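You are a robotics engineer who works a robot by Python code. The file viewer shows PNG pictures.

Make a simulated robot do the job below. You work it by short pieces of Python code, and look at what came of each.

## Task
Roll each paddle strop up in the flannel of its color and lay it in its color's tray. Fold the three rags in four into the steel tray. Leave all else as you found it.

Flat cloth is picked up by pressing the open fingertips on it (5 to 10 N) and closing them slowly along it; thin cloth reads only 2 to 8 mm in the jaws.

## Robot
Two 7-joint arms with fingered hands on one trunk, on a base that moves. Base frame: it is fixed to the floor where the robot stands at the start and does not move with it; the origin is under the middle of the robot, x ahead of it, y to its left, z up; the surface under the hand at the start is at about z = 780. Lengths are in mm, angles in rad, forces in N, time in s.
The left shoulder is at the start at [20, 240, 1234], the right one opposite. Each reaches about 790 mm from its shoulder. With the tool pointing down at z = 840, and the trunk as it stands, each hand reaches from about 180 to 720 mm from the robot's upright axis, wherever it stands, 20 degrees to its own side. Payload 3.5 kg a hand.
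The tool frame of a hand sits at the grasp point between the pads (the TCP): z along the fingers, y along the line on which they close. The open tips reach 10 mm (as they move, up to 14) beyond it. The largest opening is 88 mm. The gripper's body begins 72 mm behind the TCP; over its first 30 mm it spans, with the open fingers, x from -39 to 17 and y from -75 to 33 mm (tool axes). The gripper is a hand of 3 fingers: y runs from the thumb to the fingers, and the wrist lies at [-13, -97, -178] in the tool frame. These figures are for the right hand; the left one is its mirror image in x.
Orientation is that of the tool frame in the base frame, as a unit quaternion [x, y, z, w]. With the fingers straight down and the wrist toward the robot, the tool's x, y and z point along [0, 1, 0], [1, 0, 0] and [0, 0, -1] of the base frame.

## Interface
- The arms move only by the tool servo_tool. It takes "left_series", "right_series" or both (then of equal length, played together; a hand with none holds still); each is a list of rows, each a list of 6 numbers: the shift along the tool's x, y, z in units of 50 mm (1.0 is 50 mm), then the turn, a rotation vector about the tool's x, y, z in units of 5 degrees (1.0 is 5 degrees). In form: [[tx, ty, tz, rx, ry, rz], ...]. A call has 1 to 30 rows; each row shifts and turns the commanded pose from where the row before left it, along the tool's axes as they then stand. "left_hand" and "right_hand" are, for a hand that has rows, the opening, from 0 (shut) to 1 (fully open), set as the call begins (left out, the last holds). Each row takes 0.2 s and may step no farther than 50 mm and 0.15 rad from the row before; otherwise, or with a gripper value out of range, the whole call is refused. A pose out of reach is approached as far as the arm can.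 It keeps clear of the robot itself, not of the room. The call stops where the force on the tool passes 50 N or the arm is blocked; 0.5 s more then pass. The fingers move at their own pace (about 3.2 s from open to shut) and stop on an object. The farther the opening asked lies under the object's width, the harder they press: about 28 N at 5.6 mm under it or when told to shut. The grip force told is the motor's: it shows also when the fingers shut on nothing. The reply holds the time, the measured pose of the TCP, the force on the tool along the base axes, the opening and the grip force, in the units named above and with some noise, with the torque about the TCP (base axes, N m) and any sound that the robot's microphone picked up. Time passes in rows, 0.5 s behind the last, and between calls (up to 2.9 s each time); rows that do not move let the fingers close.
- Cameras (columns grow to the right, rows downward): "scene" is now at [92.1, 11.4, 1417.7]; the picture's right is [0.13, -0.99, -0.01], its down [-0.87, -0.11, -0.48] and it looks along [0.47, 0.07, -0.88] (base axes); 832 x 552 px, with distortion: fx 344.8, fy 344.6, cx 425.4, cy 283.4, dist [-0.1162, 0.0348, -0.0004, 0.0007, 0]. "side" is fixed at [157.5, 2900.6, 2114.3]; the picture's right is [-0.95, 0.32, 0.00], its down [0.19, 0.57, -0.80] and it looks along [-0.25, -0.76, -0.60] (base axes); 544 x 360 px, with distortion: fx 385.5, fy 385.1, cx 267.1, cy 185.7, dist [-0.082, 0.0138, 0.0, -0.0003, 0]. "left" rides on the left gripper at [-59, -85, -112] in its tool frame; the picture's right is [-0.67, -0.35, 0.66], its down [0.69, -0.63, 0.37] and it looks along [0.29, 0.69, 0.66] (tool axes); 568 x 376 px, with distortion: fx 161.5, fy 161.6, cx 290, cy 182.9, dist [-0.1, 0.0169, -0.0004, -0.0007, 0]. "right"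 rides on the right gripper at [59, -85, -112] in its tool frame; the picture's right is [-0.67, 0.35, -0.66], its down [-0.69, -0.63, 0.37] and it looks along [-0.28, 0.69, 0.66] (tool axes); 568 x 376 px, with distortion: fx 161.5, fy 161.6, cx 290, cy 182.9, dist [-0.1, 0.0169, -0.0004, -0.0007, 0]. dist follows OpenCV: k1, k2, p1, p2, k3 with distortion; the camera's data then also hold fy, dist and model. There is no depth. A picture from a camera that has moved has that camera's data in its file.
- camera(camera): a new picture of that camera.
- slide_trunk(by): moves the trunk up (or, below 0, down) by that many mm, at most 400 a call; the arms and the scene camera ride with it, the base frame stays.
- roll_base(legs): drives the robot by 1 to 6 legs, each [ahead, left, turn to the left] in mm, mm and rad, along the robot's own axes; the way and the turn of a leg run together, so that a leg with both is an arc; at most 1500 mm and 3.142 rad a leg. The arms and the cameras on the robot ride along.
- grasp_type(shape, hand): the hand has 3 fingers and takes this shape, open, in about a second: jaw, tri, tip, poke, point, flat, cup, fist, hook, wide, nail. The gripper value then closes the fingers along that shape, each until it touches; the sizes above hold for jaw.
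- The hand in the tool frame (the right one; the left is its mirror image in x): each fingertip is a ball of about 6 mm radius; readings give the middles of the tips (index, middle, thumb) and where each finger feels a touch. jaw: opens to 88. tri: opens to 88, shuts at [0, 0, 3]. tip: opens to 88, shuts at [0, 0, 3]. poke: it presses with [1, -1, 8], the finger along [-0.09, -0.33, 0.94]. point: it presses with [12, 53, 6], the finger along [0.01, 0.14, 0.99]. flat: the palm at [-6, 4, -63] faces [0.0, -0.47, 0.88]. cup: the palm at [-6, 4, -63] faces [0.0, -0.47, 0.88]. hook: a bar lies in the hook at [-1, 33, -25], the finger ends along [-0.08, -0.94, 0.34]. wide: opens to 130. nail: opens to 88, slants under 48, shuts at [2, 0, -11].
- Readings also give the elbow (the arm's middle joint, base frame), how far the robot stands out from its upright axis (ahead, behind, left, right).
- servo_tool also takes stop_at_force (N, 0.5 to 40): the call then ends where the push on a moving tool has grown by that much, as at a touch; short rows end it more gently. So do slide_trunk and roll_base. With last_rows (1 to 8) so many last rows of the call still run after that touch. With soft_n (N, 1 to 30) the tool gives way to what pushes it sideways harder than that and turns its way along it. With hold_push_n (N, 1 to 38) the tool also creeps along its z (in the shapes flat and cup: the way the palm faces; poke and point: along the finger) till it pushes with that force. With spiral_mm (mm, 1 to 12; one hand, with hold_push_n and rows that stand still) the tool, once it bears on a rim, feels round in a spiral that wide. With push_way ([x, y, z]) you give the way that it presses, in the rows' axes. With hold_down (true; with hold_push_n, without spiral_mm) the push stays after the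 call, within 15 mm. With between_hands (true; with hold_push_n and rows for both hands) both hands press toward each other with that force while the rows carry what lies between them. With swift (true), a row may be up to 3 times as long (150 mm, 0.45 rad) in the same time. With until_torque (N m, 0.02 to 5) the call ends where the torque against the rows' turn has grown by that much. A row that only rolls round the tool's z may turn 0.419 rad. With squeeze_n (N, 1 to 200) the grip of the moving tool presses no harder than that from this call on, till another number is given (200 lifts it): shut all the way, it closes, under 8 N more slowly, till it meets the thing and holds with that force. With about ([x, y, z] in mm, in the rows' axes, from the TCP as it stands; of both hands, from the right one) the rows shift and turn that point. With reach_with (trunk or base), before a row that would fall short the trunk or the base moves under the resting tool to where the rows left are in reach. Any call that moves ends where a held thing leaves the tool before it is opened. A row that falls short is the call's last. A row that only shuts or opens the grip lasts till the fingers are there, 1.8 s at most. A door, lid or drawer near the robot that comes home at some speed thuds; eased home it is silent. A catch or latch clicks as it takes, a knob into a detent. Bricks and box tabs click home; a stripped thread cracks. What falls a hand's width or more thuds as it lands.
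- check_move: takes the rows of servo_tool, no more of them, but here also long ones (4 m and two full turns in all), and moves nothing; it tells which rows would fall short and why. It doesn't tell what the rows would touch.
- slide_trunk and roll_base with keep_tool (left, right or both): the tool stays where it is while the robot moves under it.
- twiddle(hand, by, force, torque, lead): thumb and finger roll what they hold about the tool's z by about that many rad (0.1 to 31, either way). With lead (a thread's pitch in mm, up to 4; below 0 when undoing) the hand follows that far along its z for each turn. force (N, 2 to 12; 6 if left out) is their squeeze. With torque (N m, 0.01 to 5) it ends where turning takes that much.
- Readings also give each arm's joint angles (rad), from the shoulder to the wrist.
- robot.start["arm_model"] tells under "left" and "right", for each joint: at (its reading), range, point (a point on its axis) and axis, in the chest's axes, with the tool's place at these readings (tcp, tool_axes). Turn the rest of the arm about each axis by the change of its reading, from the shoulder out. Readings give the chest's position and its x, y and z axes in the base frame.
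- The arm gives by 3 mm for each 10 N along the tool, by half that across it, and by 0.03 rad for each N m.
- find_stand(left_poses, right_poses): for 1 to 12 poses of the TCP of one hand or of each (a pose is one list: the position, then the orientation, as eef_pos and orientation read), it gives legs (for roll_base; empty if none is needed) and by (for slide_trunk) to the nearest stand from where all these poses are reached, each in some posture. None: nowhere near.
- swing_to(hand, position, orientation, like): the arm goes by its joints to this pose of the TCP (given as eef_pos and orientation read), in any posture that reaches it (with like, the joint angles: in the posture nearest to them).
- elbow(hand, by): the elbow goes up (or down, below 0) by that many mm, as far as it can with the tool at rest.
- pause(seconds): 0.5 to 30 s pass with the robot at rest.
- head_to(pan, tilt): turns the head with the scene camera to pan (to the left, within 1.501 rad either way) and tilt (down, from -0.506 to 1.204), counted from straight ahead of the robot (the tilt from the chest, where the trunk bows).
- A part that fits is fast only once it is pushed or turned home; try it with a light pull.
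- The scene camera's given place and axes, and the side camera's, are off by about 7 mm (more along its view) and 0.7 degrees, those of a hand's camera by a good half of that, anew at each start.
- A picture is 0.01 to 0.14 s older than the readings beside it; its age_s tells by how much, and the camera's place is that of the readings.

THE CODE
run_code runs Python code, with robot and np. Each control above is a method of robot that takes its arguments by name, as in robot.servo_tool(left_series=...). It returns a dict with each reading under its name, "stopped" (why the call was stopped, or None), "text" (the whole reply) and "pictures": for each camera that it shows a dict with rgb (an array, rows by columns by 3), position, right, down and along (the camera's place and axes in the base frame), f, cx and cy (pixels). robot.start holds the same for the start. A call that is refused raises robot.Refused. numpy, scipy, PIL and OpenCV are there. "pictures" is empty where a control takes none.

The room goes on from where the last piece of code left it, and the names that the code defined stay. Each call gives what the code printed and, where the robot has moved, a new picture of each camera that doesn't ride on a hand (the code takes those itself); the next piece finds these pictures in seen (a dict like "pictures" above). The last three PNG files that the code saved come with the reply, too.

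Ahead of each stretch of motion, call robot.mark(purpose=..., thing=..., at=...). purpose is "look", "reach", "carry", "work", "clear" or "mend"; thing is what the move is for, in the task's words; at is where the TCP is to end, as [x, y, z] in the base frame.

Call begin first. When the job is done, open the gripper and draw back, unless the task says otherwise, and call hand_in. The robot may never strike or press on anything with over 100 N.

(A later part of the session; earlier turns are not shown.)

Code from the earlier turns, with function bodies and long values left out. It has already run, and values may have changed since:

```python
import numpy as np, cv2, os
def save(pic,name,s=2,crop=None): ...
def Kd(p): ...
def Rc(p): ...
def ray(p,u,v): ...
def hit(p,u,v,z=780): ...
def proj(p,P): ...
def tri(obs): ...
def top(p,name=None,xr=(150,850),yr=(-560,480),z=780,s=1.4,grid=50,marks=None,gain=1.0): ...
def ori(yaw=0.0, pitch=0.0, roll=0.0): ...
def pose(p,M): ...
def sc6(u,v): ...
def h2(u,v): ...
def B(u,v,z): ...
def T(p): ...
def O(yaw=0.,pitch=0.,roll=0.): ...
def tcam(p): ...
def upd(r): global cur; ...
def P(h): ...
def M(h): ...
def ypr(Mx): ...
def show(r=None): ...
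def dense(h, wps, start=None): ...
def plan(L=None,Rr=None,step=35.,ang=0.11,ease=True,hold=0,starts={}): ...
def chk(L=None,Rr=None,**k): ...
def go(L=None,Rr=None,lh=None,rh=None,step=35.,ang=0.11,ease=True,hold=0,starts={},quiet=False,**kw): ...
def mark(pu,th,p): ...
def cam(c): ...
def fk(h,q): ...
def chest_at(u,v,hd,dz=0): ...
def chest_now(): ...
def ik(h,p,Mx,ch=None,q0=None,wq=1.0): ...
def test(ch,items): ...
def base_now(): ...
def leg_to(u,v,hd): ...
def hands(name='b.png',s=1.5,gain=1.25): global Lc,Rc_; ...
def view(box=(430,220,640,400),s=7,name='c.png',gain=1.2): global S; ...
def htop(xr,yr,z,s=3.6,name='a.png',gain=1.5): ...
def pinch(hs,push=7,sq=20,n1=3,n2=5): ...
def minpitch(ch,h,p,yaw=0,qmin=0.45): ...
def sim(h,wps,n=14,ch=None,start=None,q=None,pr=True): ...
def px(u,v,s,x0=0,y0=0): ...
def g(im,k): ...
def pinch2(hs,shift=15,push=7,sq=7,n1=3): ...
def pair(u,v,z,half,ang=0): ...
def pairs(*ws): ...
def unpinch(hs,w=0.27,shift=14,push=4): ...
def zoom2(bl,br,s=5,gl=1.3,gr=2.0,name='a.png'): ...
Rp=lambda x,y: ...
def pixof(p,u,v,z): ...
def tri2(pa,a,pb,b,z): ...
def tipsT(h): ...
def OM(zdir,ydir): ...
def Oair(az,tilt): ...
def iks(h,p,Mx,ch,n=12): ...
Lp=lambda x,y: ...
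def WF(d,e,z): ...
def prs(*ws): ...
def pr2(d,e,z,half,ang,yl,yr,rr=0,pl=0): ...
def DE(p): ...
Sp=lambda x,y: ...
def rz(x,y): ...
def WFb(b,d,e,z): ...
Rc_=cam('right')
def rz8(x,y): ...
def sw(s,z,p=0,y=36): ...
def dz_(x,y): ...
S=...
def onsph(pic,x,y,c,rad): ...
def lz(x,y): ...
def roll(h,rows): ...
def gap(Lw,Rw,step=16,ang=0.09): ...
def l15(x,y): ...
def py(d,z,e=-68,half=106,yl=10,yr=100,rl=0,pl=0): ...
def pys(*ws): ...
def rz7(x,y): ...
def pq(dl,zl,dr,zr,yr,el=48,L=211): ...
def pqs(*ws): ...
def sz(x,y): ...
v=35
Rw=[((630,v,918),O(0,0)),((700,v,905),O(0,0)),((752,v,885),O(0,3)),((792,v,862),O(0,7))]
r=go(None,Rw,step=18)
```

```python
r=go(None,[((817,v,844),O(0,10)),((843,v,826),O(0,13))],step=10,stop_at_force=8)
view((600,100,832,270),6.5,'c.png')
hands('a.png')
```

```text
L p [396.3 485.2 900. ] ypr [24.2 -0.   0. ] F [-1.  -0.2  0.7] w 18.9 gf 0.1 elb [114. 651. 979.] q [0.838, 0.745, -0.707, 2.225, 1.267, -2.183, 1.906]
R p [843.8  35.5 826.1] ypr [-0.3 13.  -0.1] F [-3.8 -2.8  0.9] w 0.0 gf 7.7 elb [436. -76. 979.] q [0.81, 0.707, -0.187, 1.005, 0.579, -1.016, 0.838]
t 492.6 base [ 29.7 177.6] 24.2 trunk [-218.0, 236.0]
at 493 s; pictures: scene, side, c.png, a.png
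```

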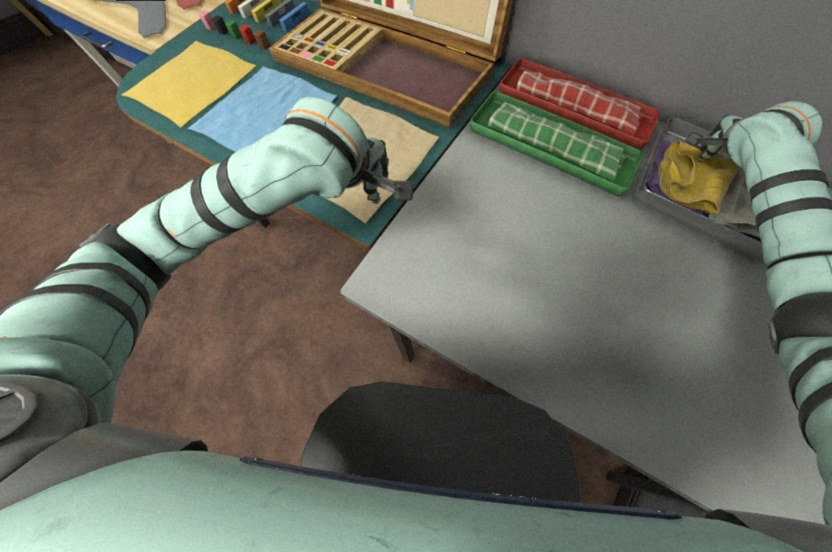

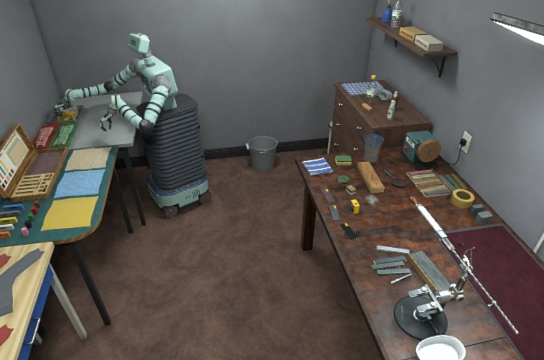

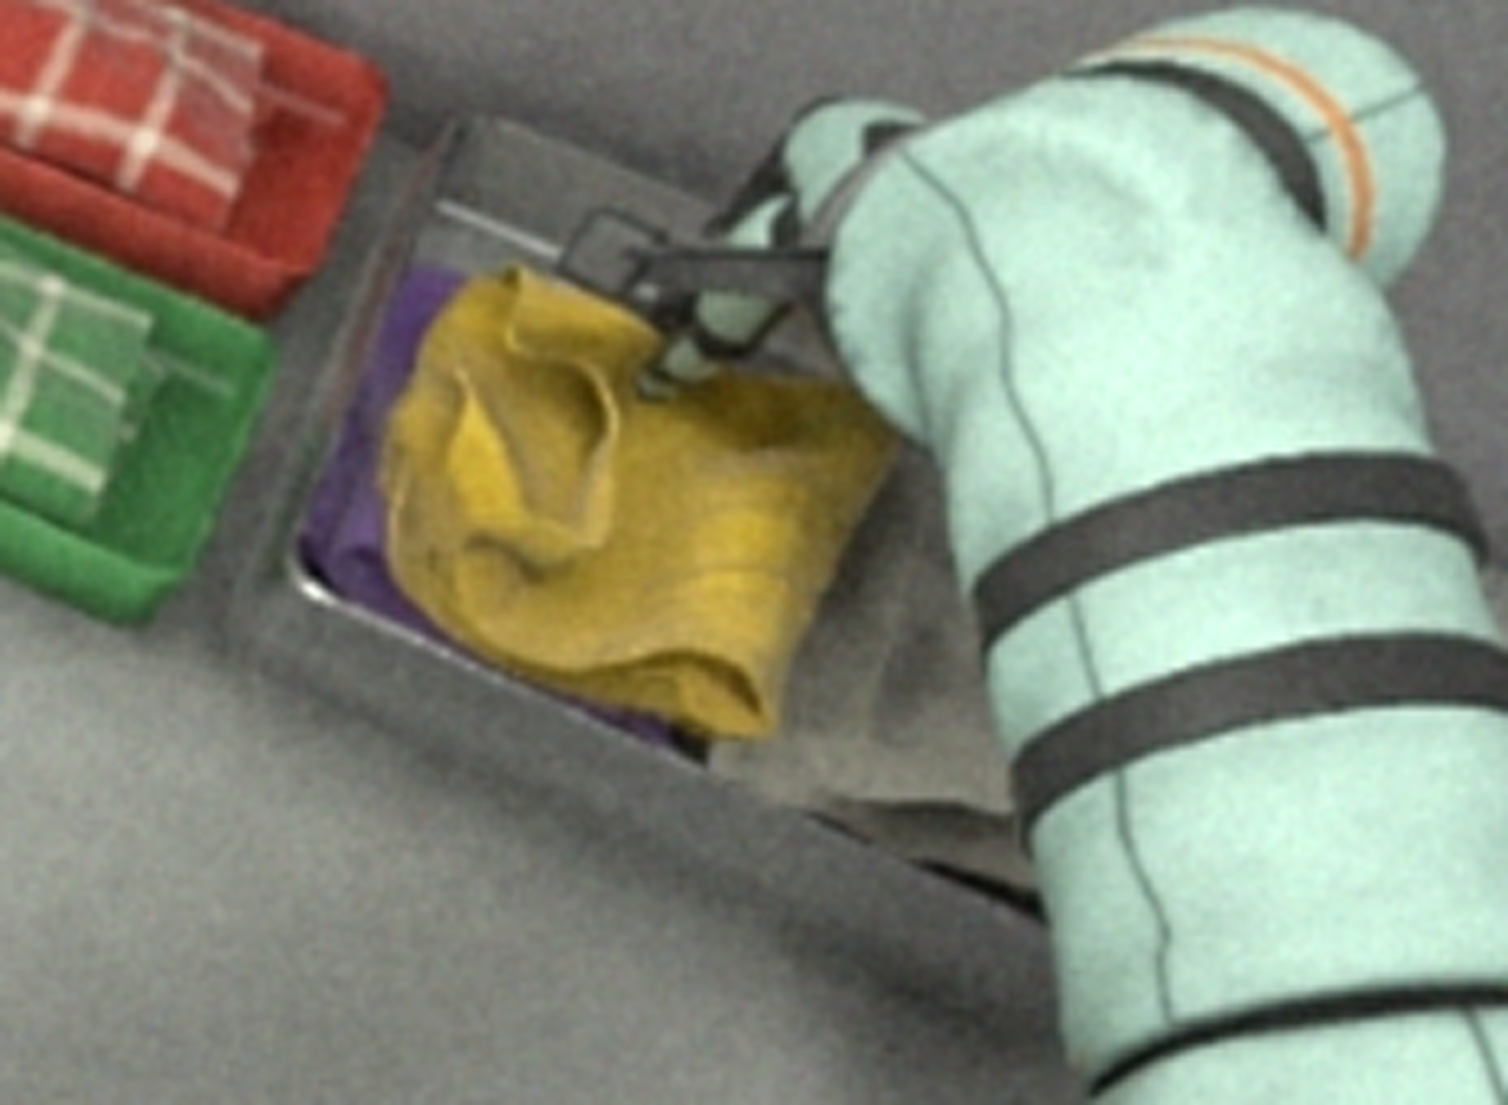

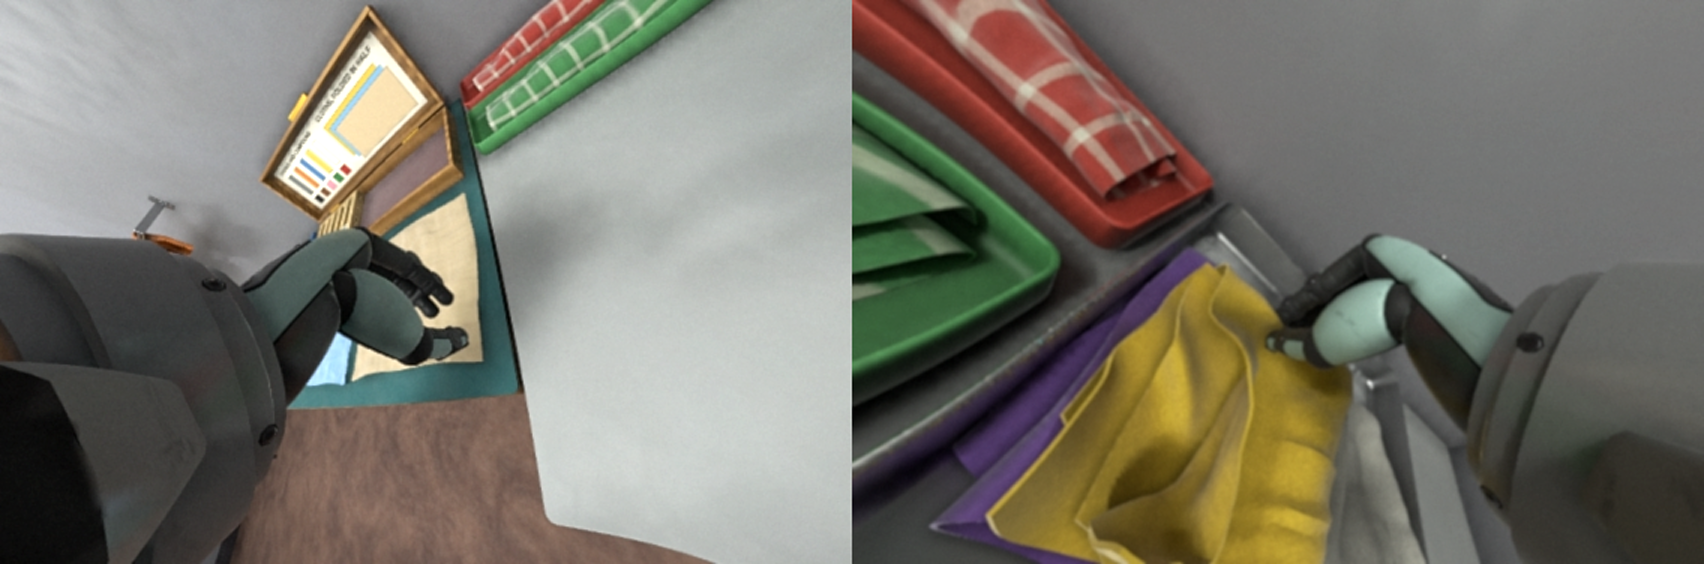

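```python
mark('clear','yellow rag: let go in the steel tray',(810,10,900))
r=go(None,[((848,v,820),O(0,13))],rh=0.3,step=3,hold=2,quiet=True)
r=go(None,[((848,v-3,860),O(0,12)),((815,5,905),O(0,8))],step=20)
view((600,100,832,270),6.5,'c.png')
hands('b.png')
save(np.clip(Rc_['rgb']*1.4,0,255).astype(np.uint8),'a.png',6,(90,150,330,376))
```

```text
L p [396.3 485.2 900. ] ypr [24.2 -0.   0. ] F [-1.  -0.2  0.7] w 18.9 gf 0.2 elb [114. 651. 979.] q [0.838, 0.745, -0.707, 2.224, 1.267, -2.183, 1.904]
R p [814.5   5.2 905.8] ypr [-0.1  8.2 -0.3] F [-0.3 -1.6 -0.7] w 25.9 gf 0.0 elb [ 434. -112.  994.] q [0.768, 0.82, -0.054, 1.274, 0.846, -1.422, 0.876]
t 495.7 base [ 29.7 177.6] 24.2 trunk [-218.0, 236.0]
at 496 s; pictures: scene, side, c.png, b.png, a.png
```

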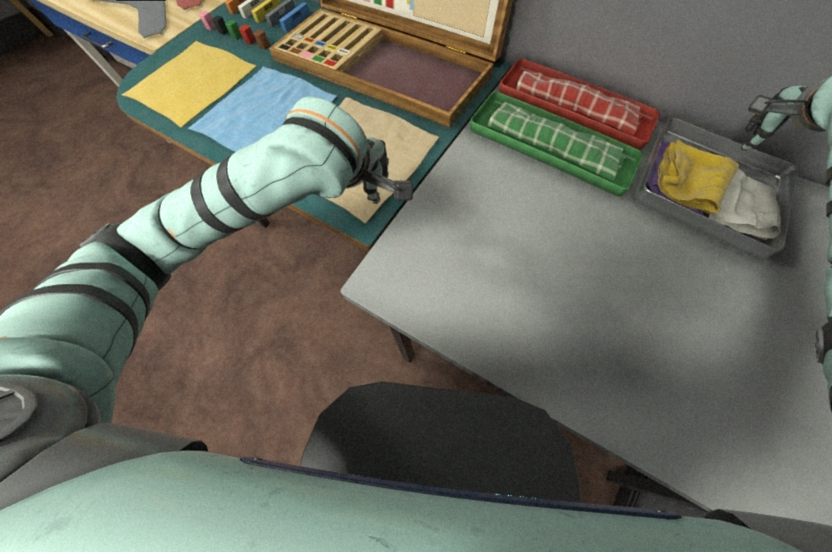

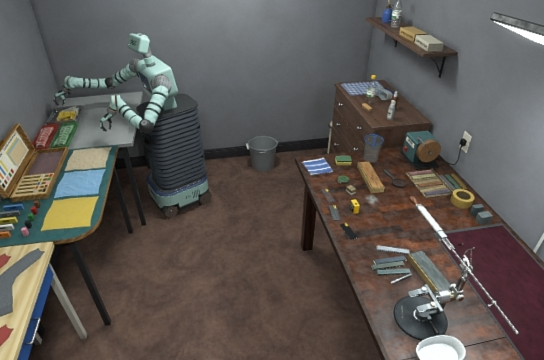

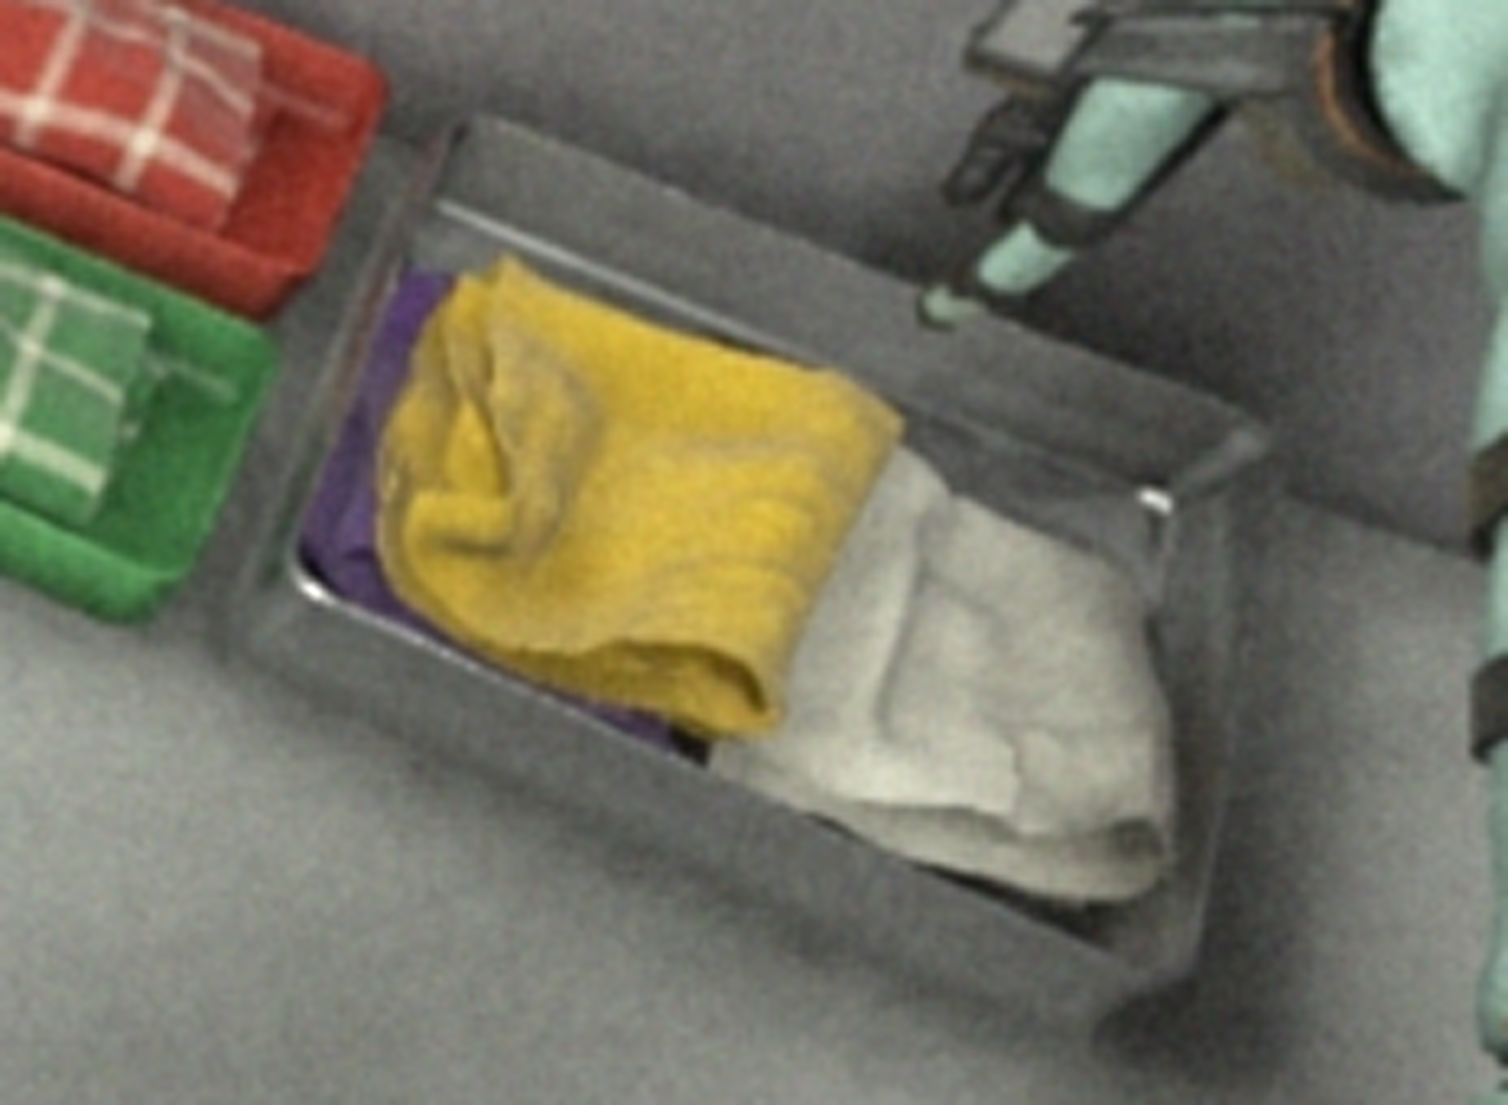

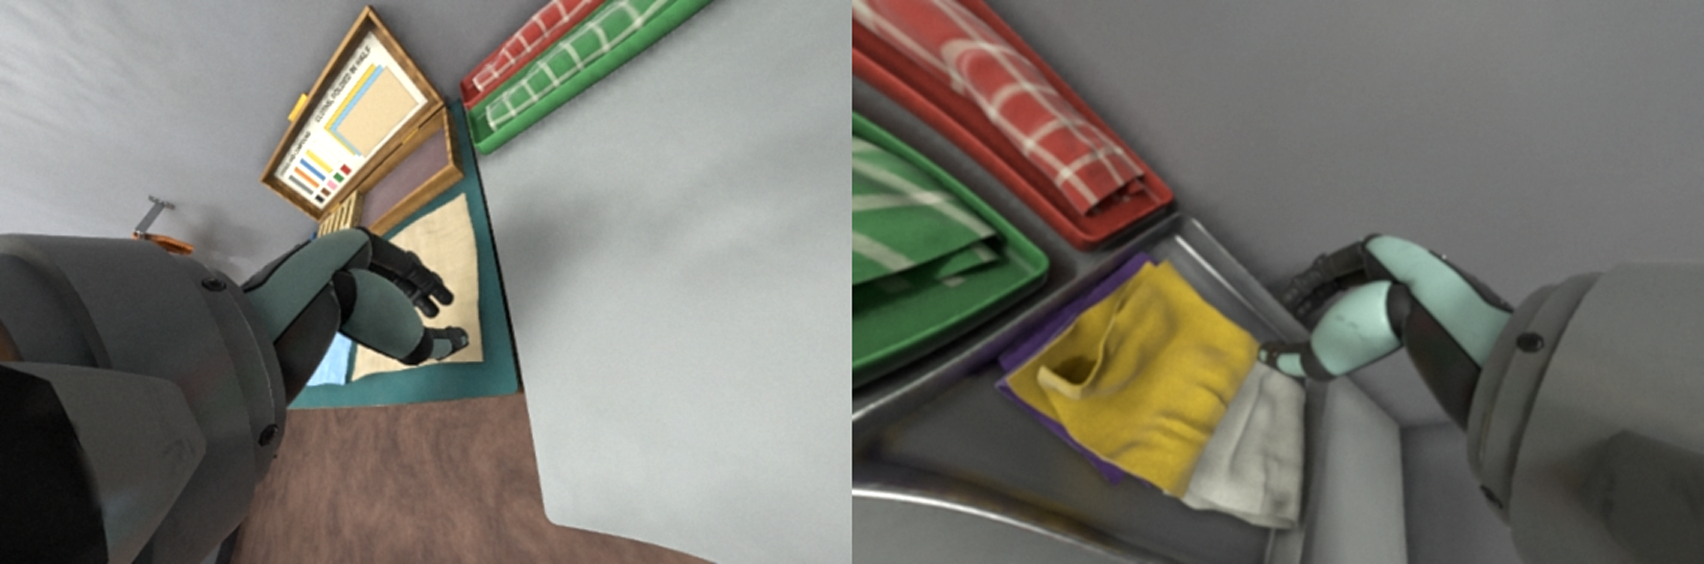

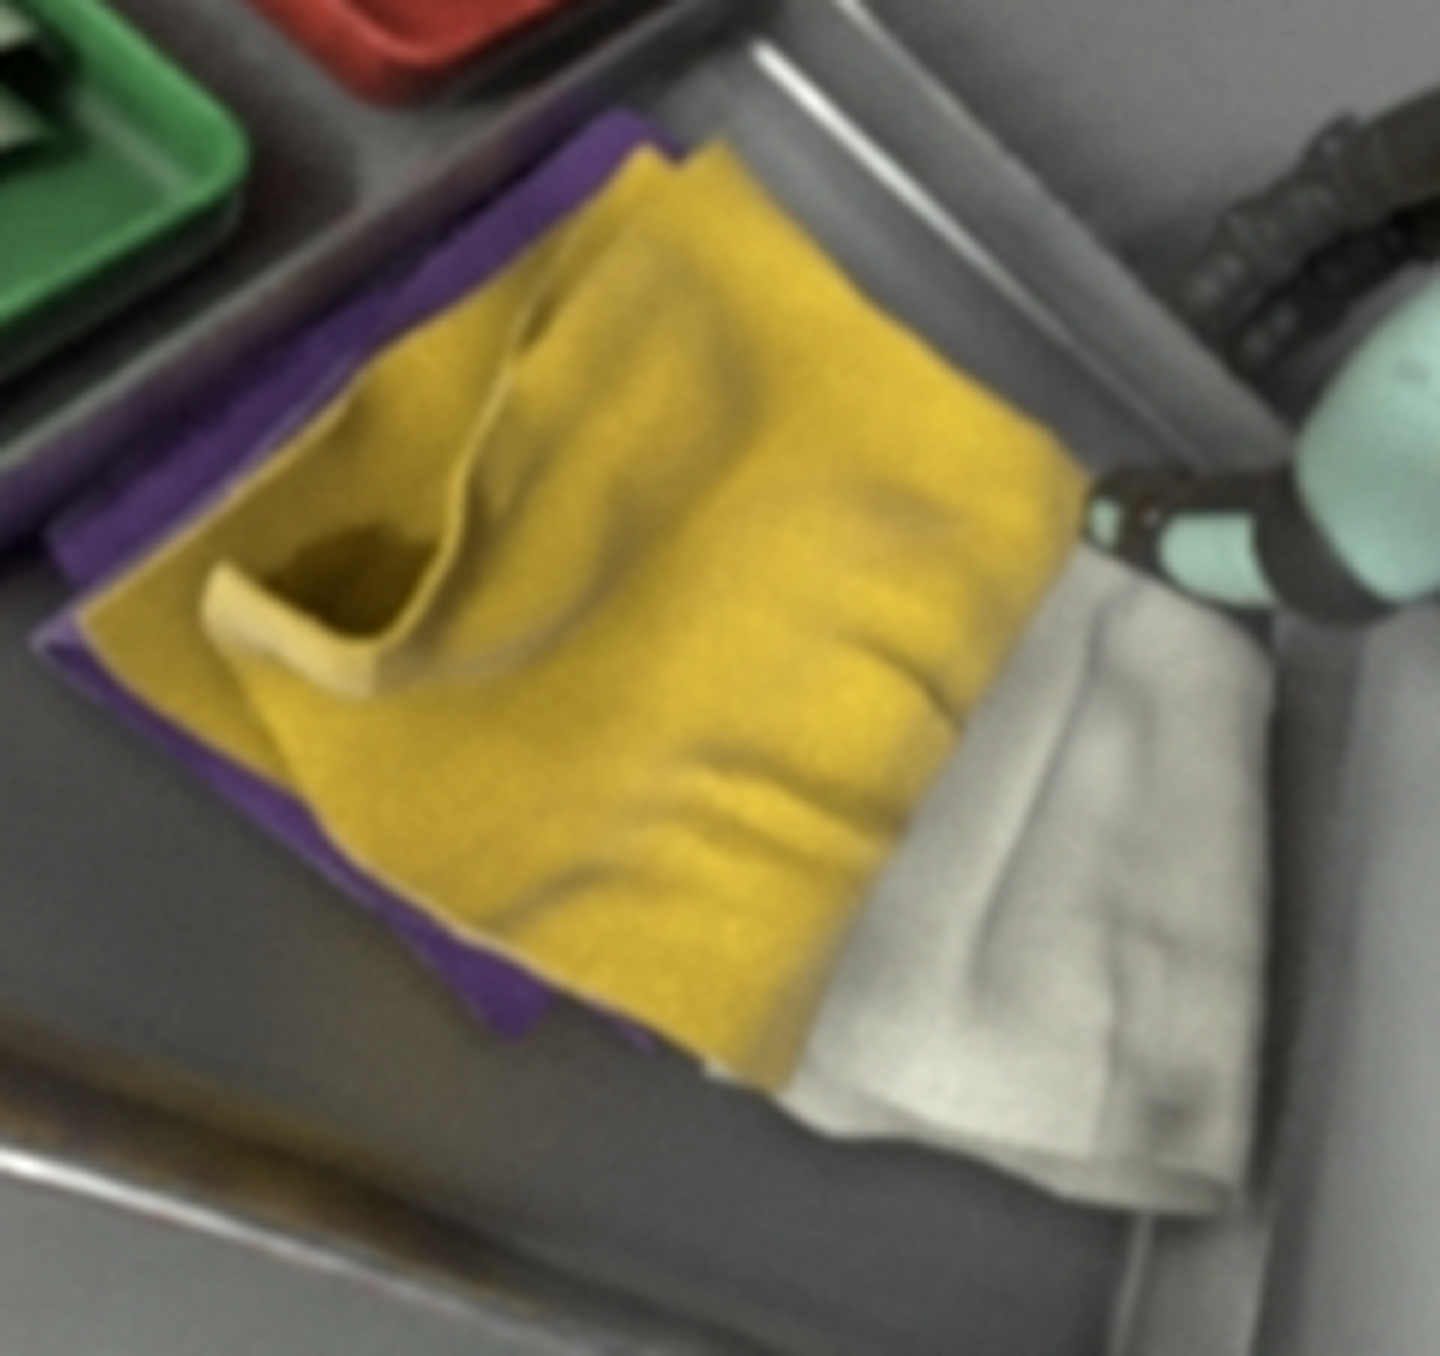

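```python
def rz6(x,y): return (Rc_,90+x/6,150+y/6)
for n,a,b in [('tip',sz(415,495),rz6(222,565)),('kink',sz(505,497),rz6(375,640)),('foldL',sz(508,257),rz6(720,140)),('foldL2',sz(462,275),rz6(645,148)),('foldR',sz(903,425),rz6(1085,480)),('nearR',sz(778,710),rz6(785,1090)),('nearmid',sz(545,650),rz6(400,885)),('c3',sz(400,600),rz6(78,620))]:
    t=tri([a,b]);print(n,t[0],np.round(t[1],1))
top(Rc_,'c.png',xr=(670,950),yr=(-170,150),z=815,s=4,gain=1.4)
sd=cam('side'); save(sd['rgb'],'a.png',20,(45,95,95,135))
```

```text
tip [745.4  87.8 824.2] [3. 3.]
kink [746.1  67.  835.6] [3.7 3.7]
foldL [857.9  85.8 824.3] [3.3 3.3]
foldL2 [846.8  95.3 820.2] [3.7 3.7]
foldR [842.1 -27.3 836.4] [1.8 1.8]
nearR [724.3 -21.5 828.6] [1.8 1.8]
nearmid [725.7  37.9 812. ] [0.1 0.1]
c3 [729.2  86.3 807.7] [8.3 8.3]
at 496 s; pictures: c.png, a.png
```

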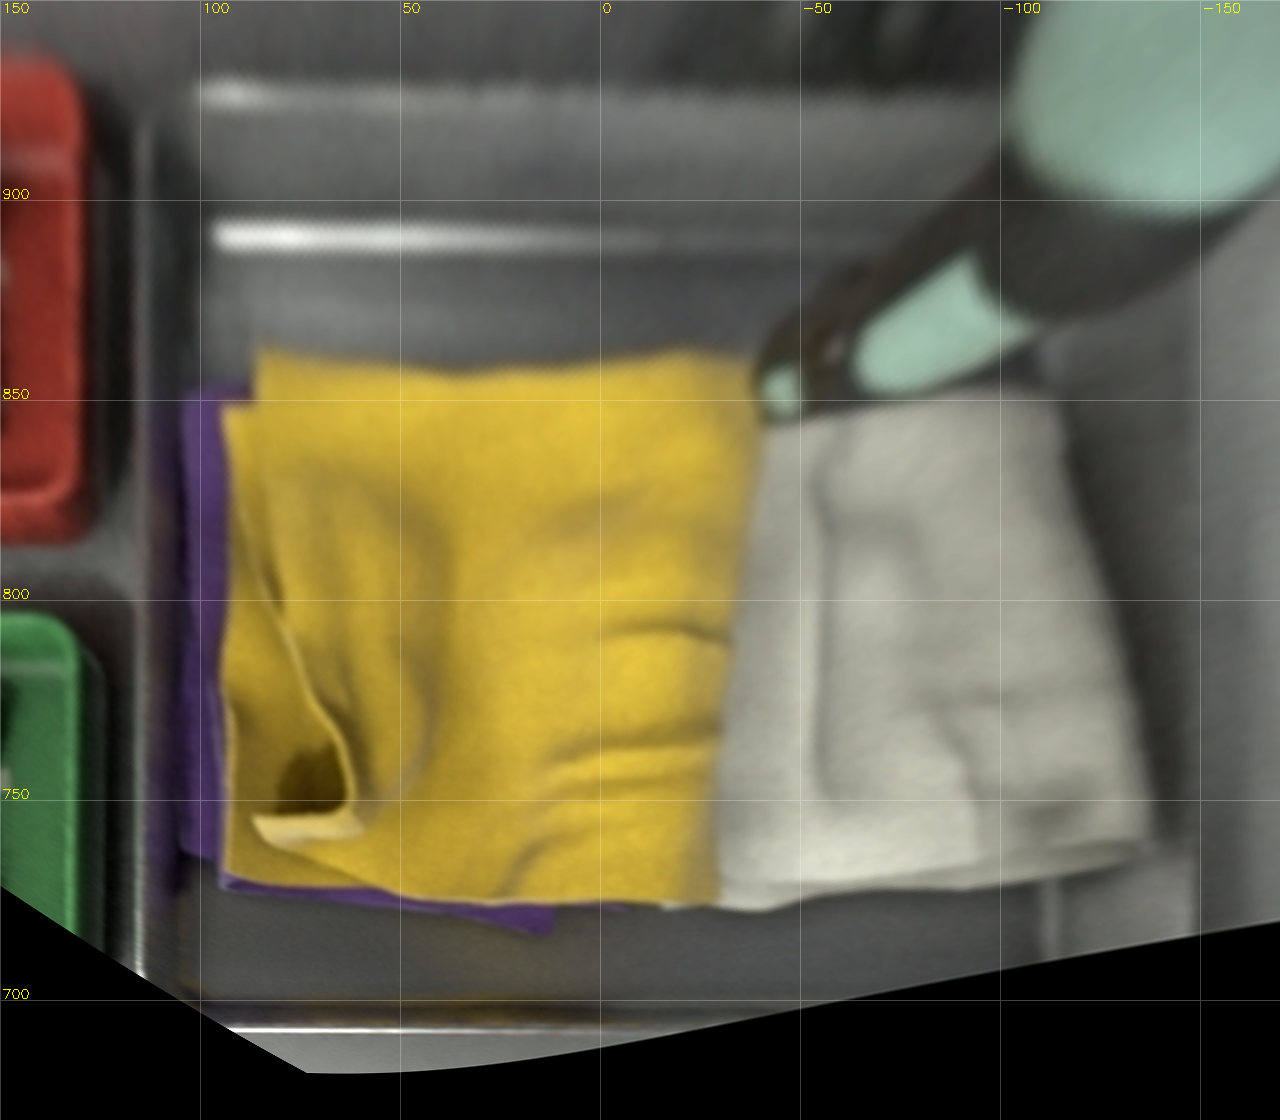

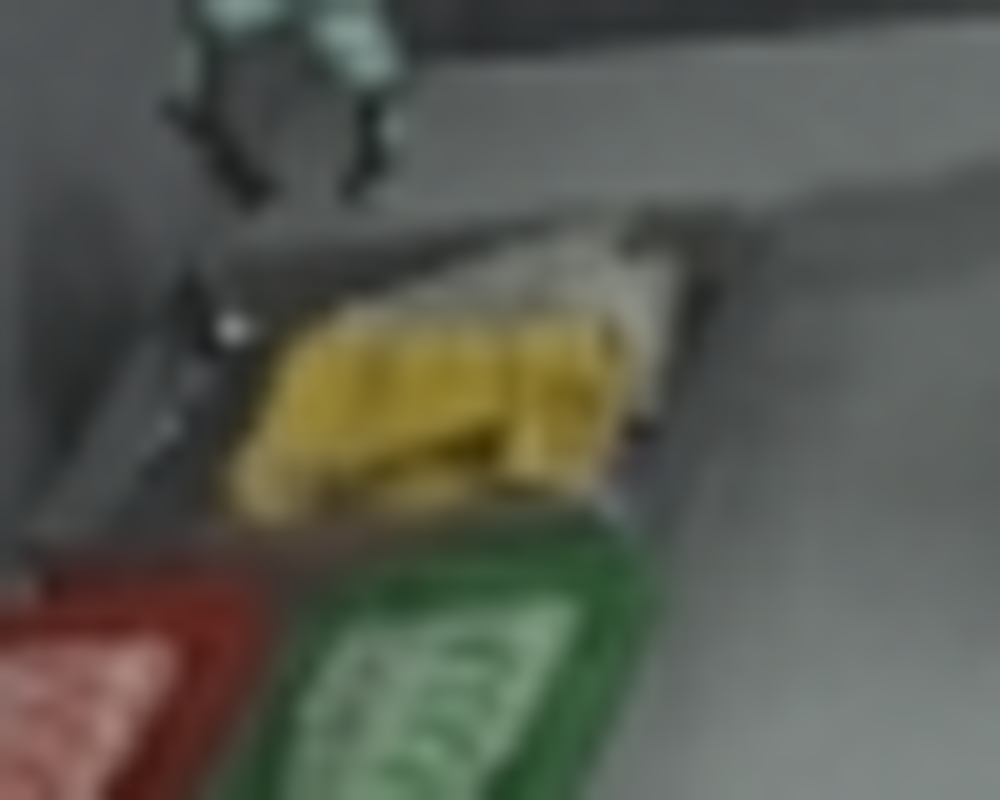

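```python
mark('work','yellow rag: smooth the top layer',(774,84,806))
r=go(None,[((785,20,865),O(0,2)),((777,30,826),O(0,0))],rh=0.5,step=14,quiet=True)
r=go(None,[((776,58,820),O(0,0)),((774,82,813),O(0,0)),((774,83,800),O(0,0))],step=8,stop_at_force=8)
hands('b.png')
mark('clear','yellow rag',(765,60,895))
r=go(None,[((774,83,850),O(0,0)),((765,50,895),O(0,0))],step=18)
view((600,100,832,270),6.5,'c.png')
Rc_=cam('right')
save(np.clip(Rc_['rgb']*1.4,0,255).astype(np.uint8),'a.png',6,(130,150,370,376))
```

```text
L p [395.9 485.4 900.1] ypr [24.2 -0.   0. ] F [-0.5 -0.4  0.5] w 18.9 gf 0.1 elb [114. 651. 979.] q [0.838, 0.745, -0.707, 2.224, 1.267, -2.182, 1.904]
R p [774.5  83.5 802.2] ypr [-0.3 -0.   0. ] F [-0.3 -4.3  5.1] w 42.9 gf 0.1 elb [422. -64. 955.] q [0.757, 0.625, -0.169, 1.194, 0.724, -1.414, 1.0]
t 500.9 base [ 29.7 177.6] 24.2 trunk [-218.0, 236.0]
L p [396.3 485.4 899.9] ypr [24.2 -0.   0. ] F [-1.  -0.2  0.4] w 18.9 gf 0.0 elb [114. 651. 979.] q [0.838, 0.745, -0.707, 2.225, 1.269, -2.185, 1.906]
R p [765.1  49.8 893.2] ypr [ 0.2 -0.1  0.1] F [ 0.2 -0.8  0.5] w 42.9 gf 0.1 elb [429. -95. 976.] q [0.756, 0.74, -0.051, 1.415, 0.951, -1.726, 1.054]
t 502.7 base [ 29.7 177.6] 24.2 trunk [-218.0, 236.0]
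at 503 s; pictures: scene, side, b.png, c.png, a.png
```

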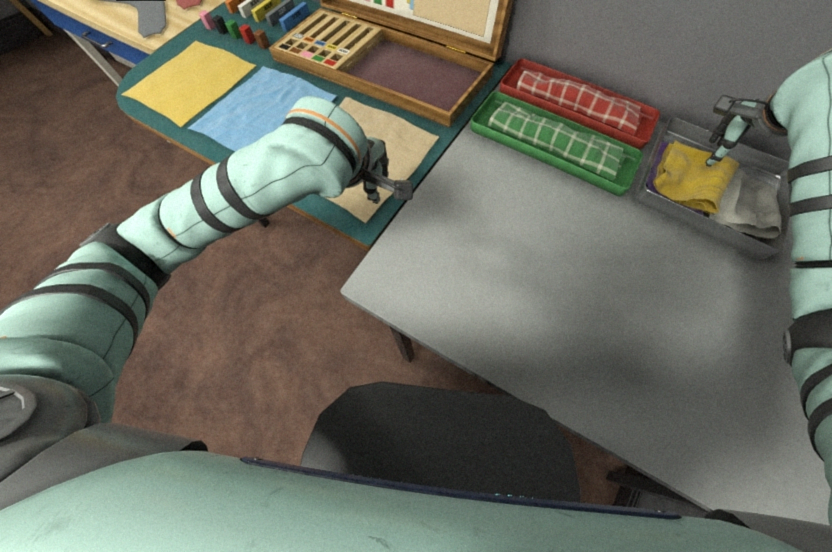

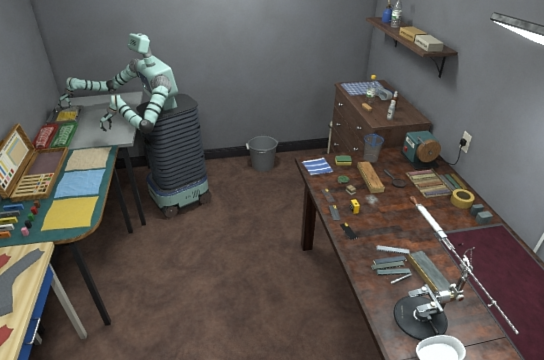

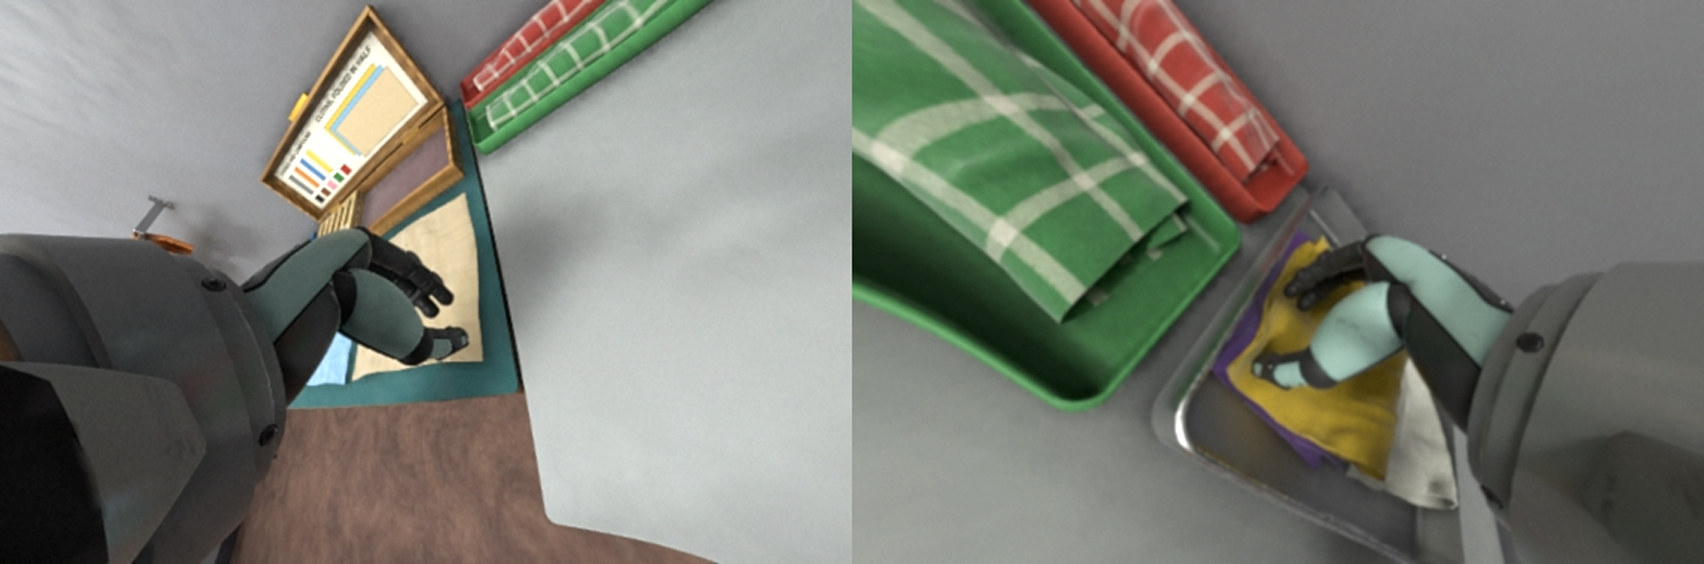

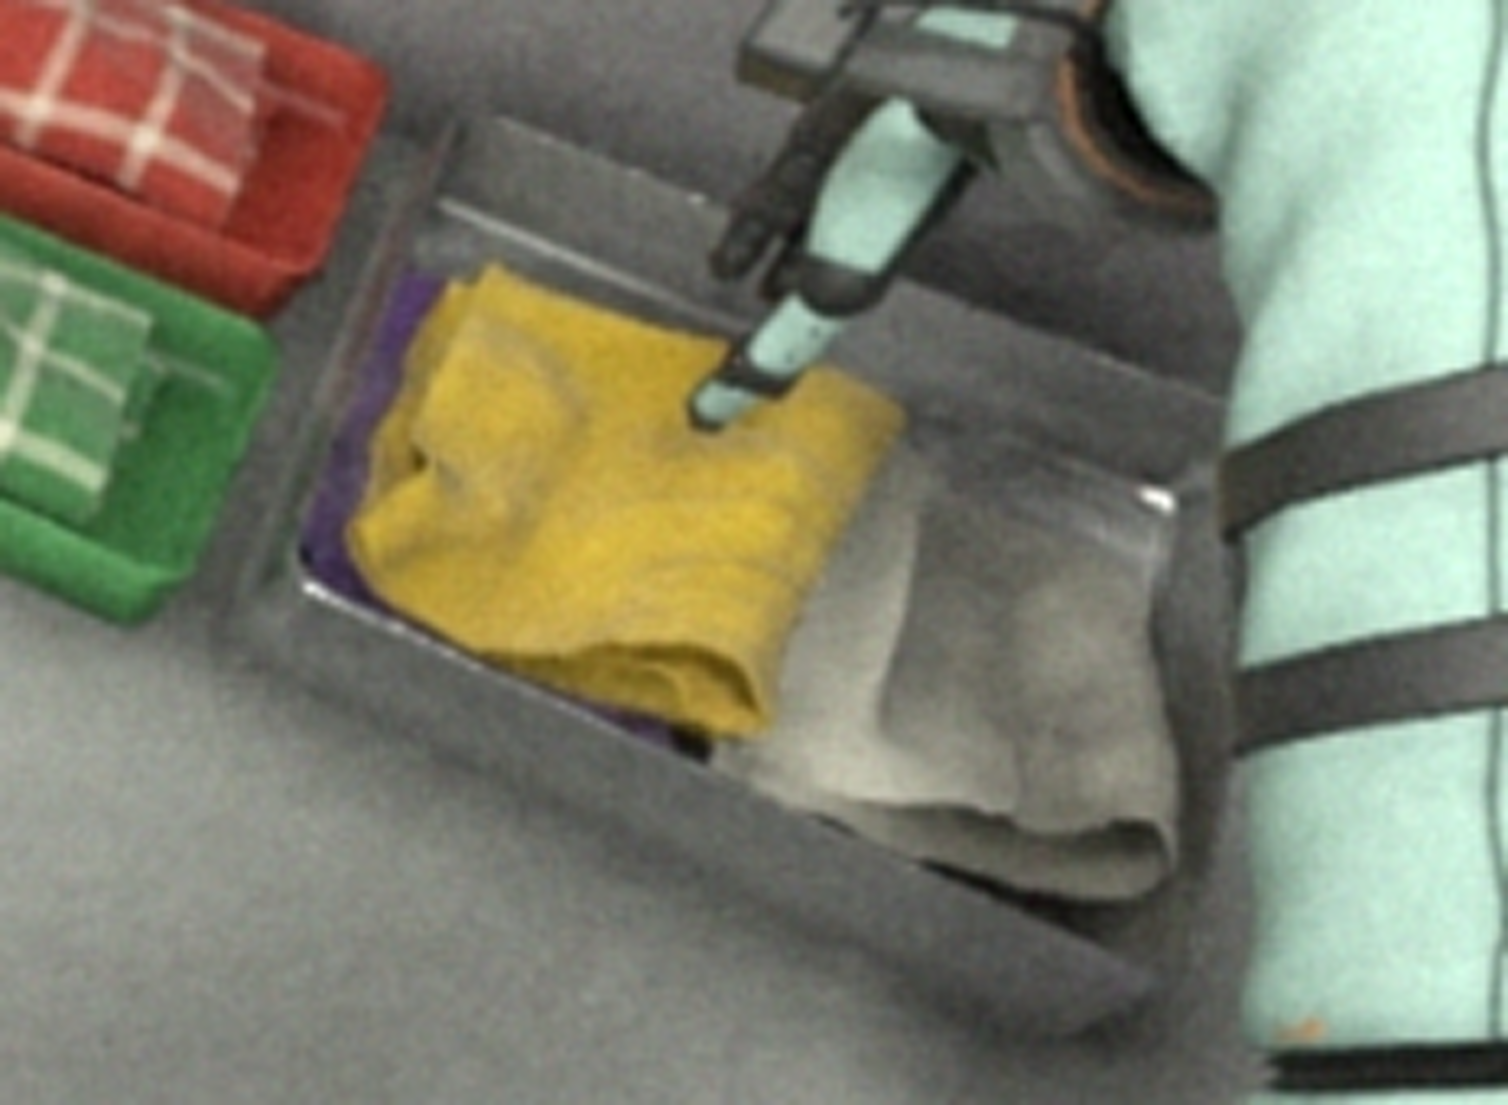

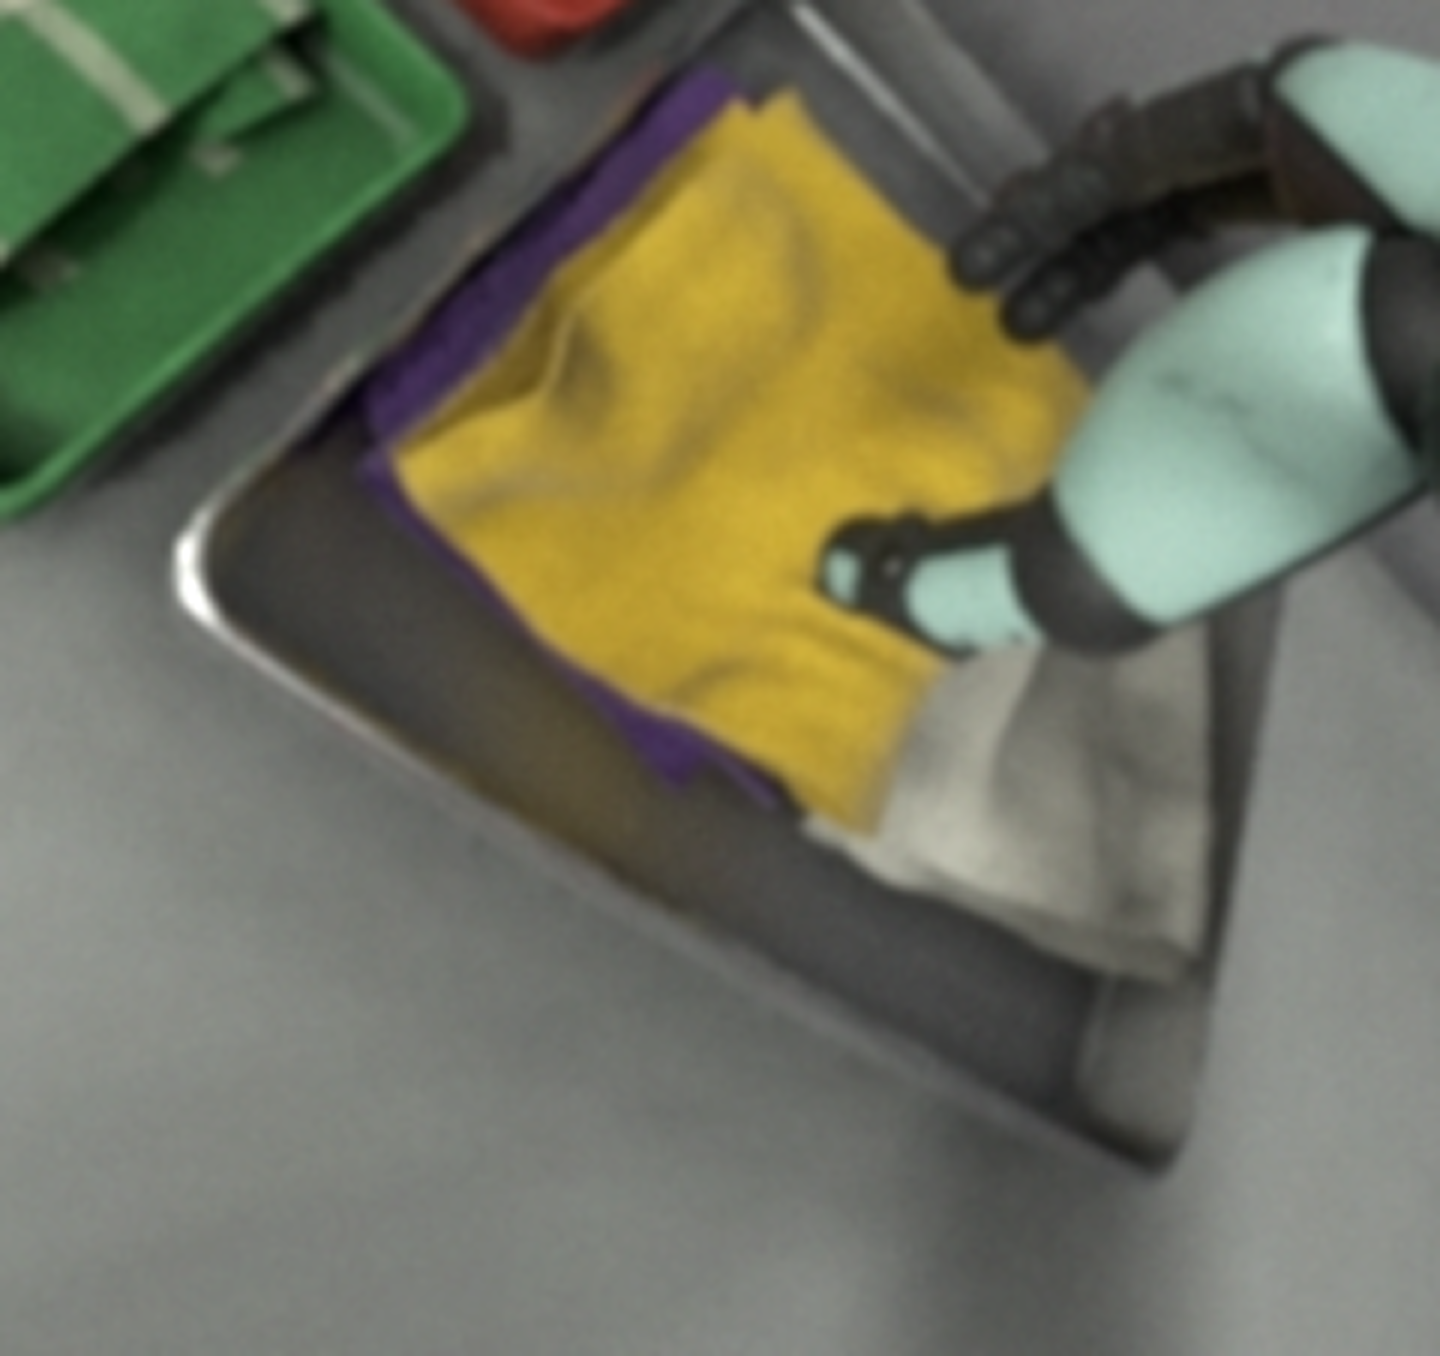

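```python
RA=Rc_
mark('clear','steel tray: draw back',(650,-40,915))
r=go(None,[((710,10,912),O(0,0)),((650,-40,915),O(0,0))],step=25)
Rc_=cam('right')
save(np.clip(Rc_['rgb']*1.4,0,255).astype(np.uint8),'a.png',9,(170,110,330,270))
view((620,100,820,270),7.5,'c.png',gain=1.35)
sd=cam('side'); save(sd['rgb'],'b.png',20,(45,95,95,135))
```

```text
L p [396.4 485.1 900. ] ypr [24.2 -0.   0. ] F [-0.5  0.2  0.1] w 18.9 gf 0.0 elb [114. 651. 979.] q [0.838, 0.745, -0.707, 2.222, 1.267, -2.182, 1.902]
R p [650.  -40.1 915.5] ypr [-0.3  0.2  0.2] F [-0.6 -0.6 -1.4] w 42.9 gf 0.1 elb [ 344. -194.  953.] q [0.309, 0.871, 0.241, 1.97, 1.237, -1.976, 1.223]
t 504.6 base [ 29.7 177.6] 24.2 trunk [-218.0, 236.0]
at 505 s; pictures: scene, side, a.png, c.png, b.png
```

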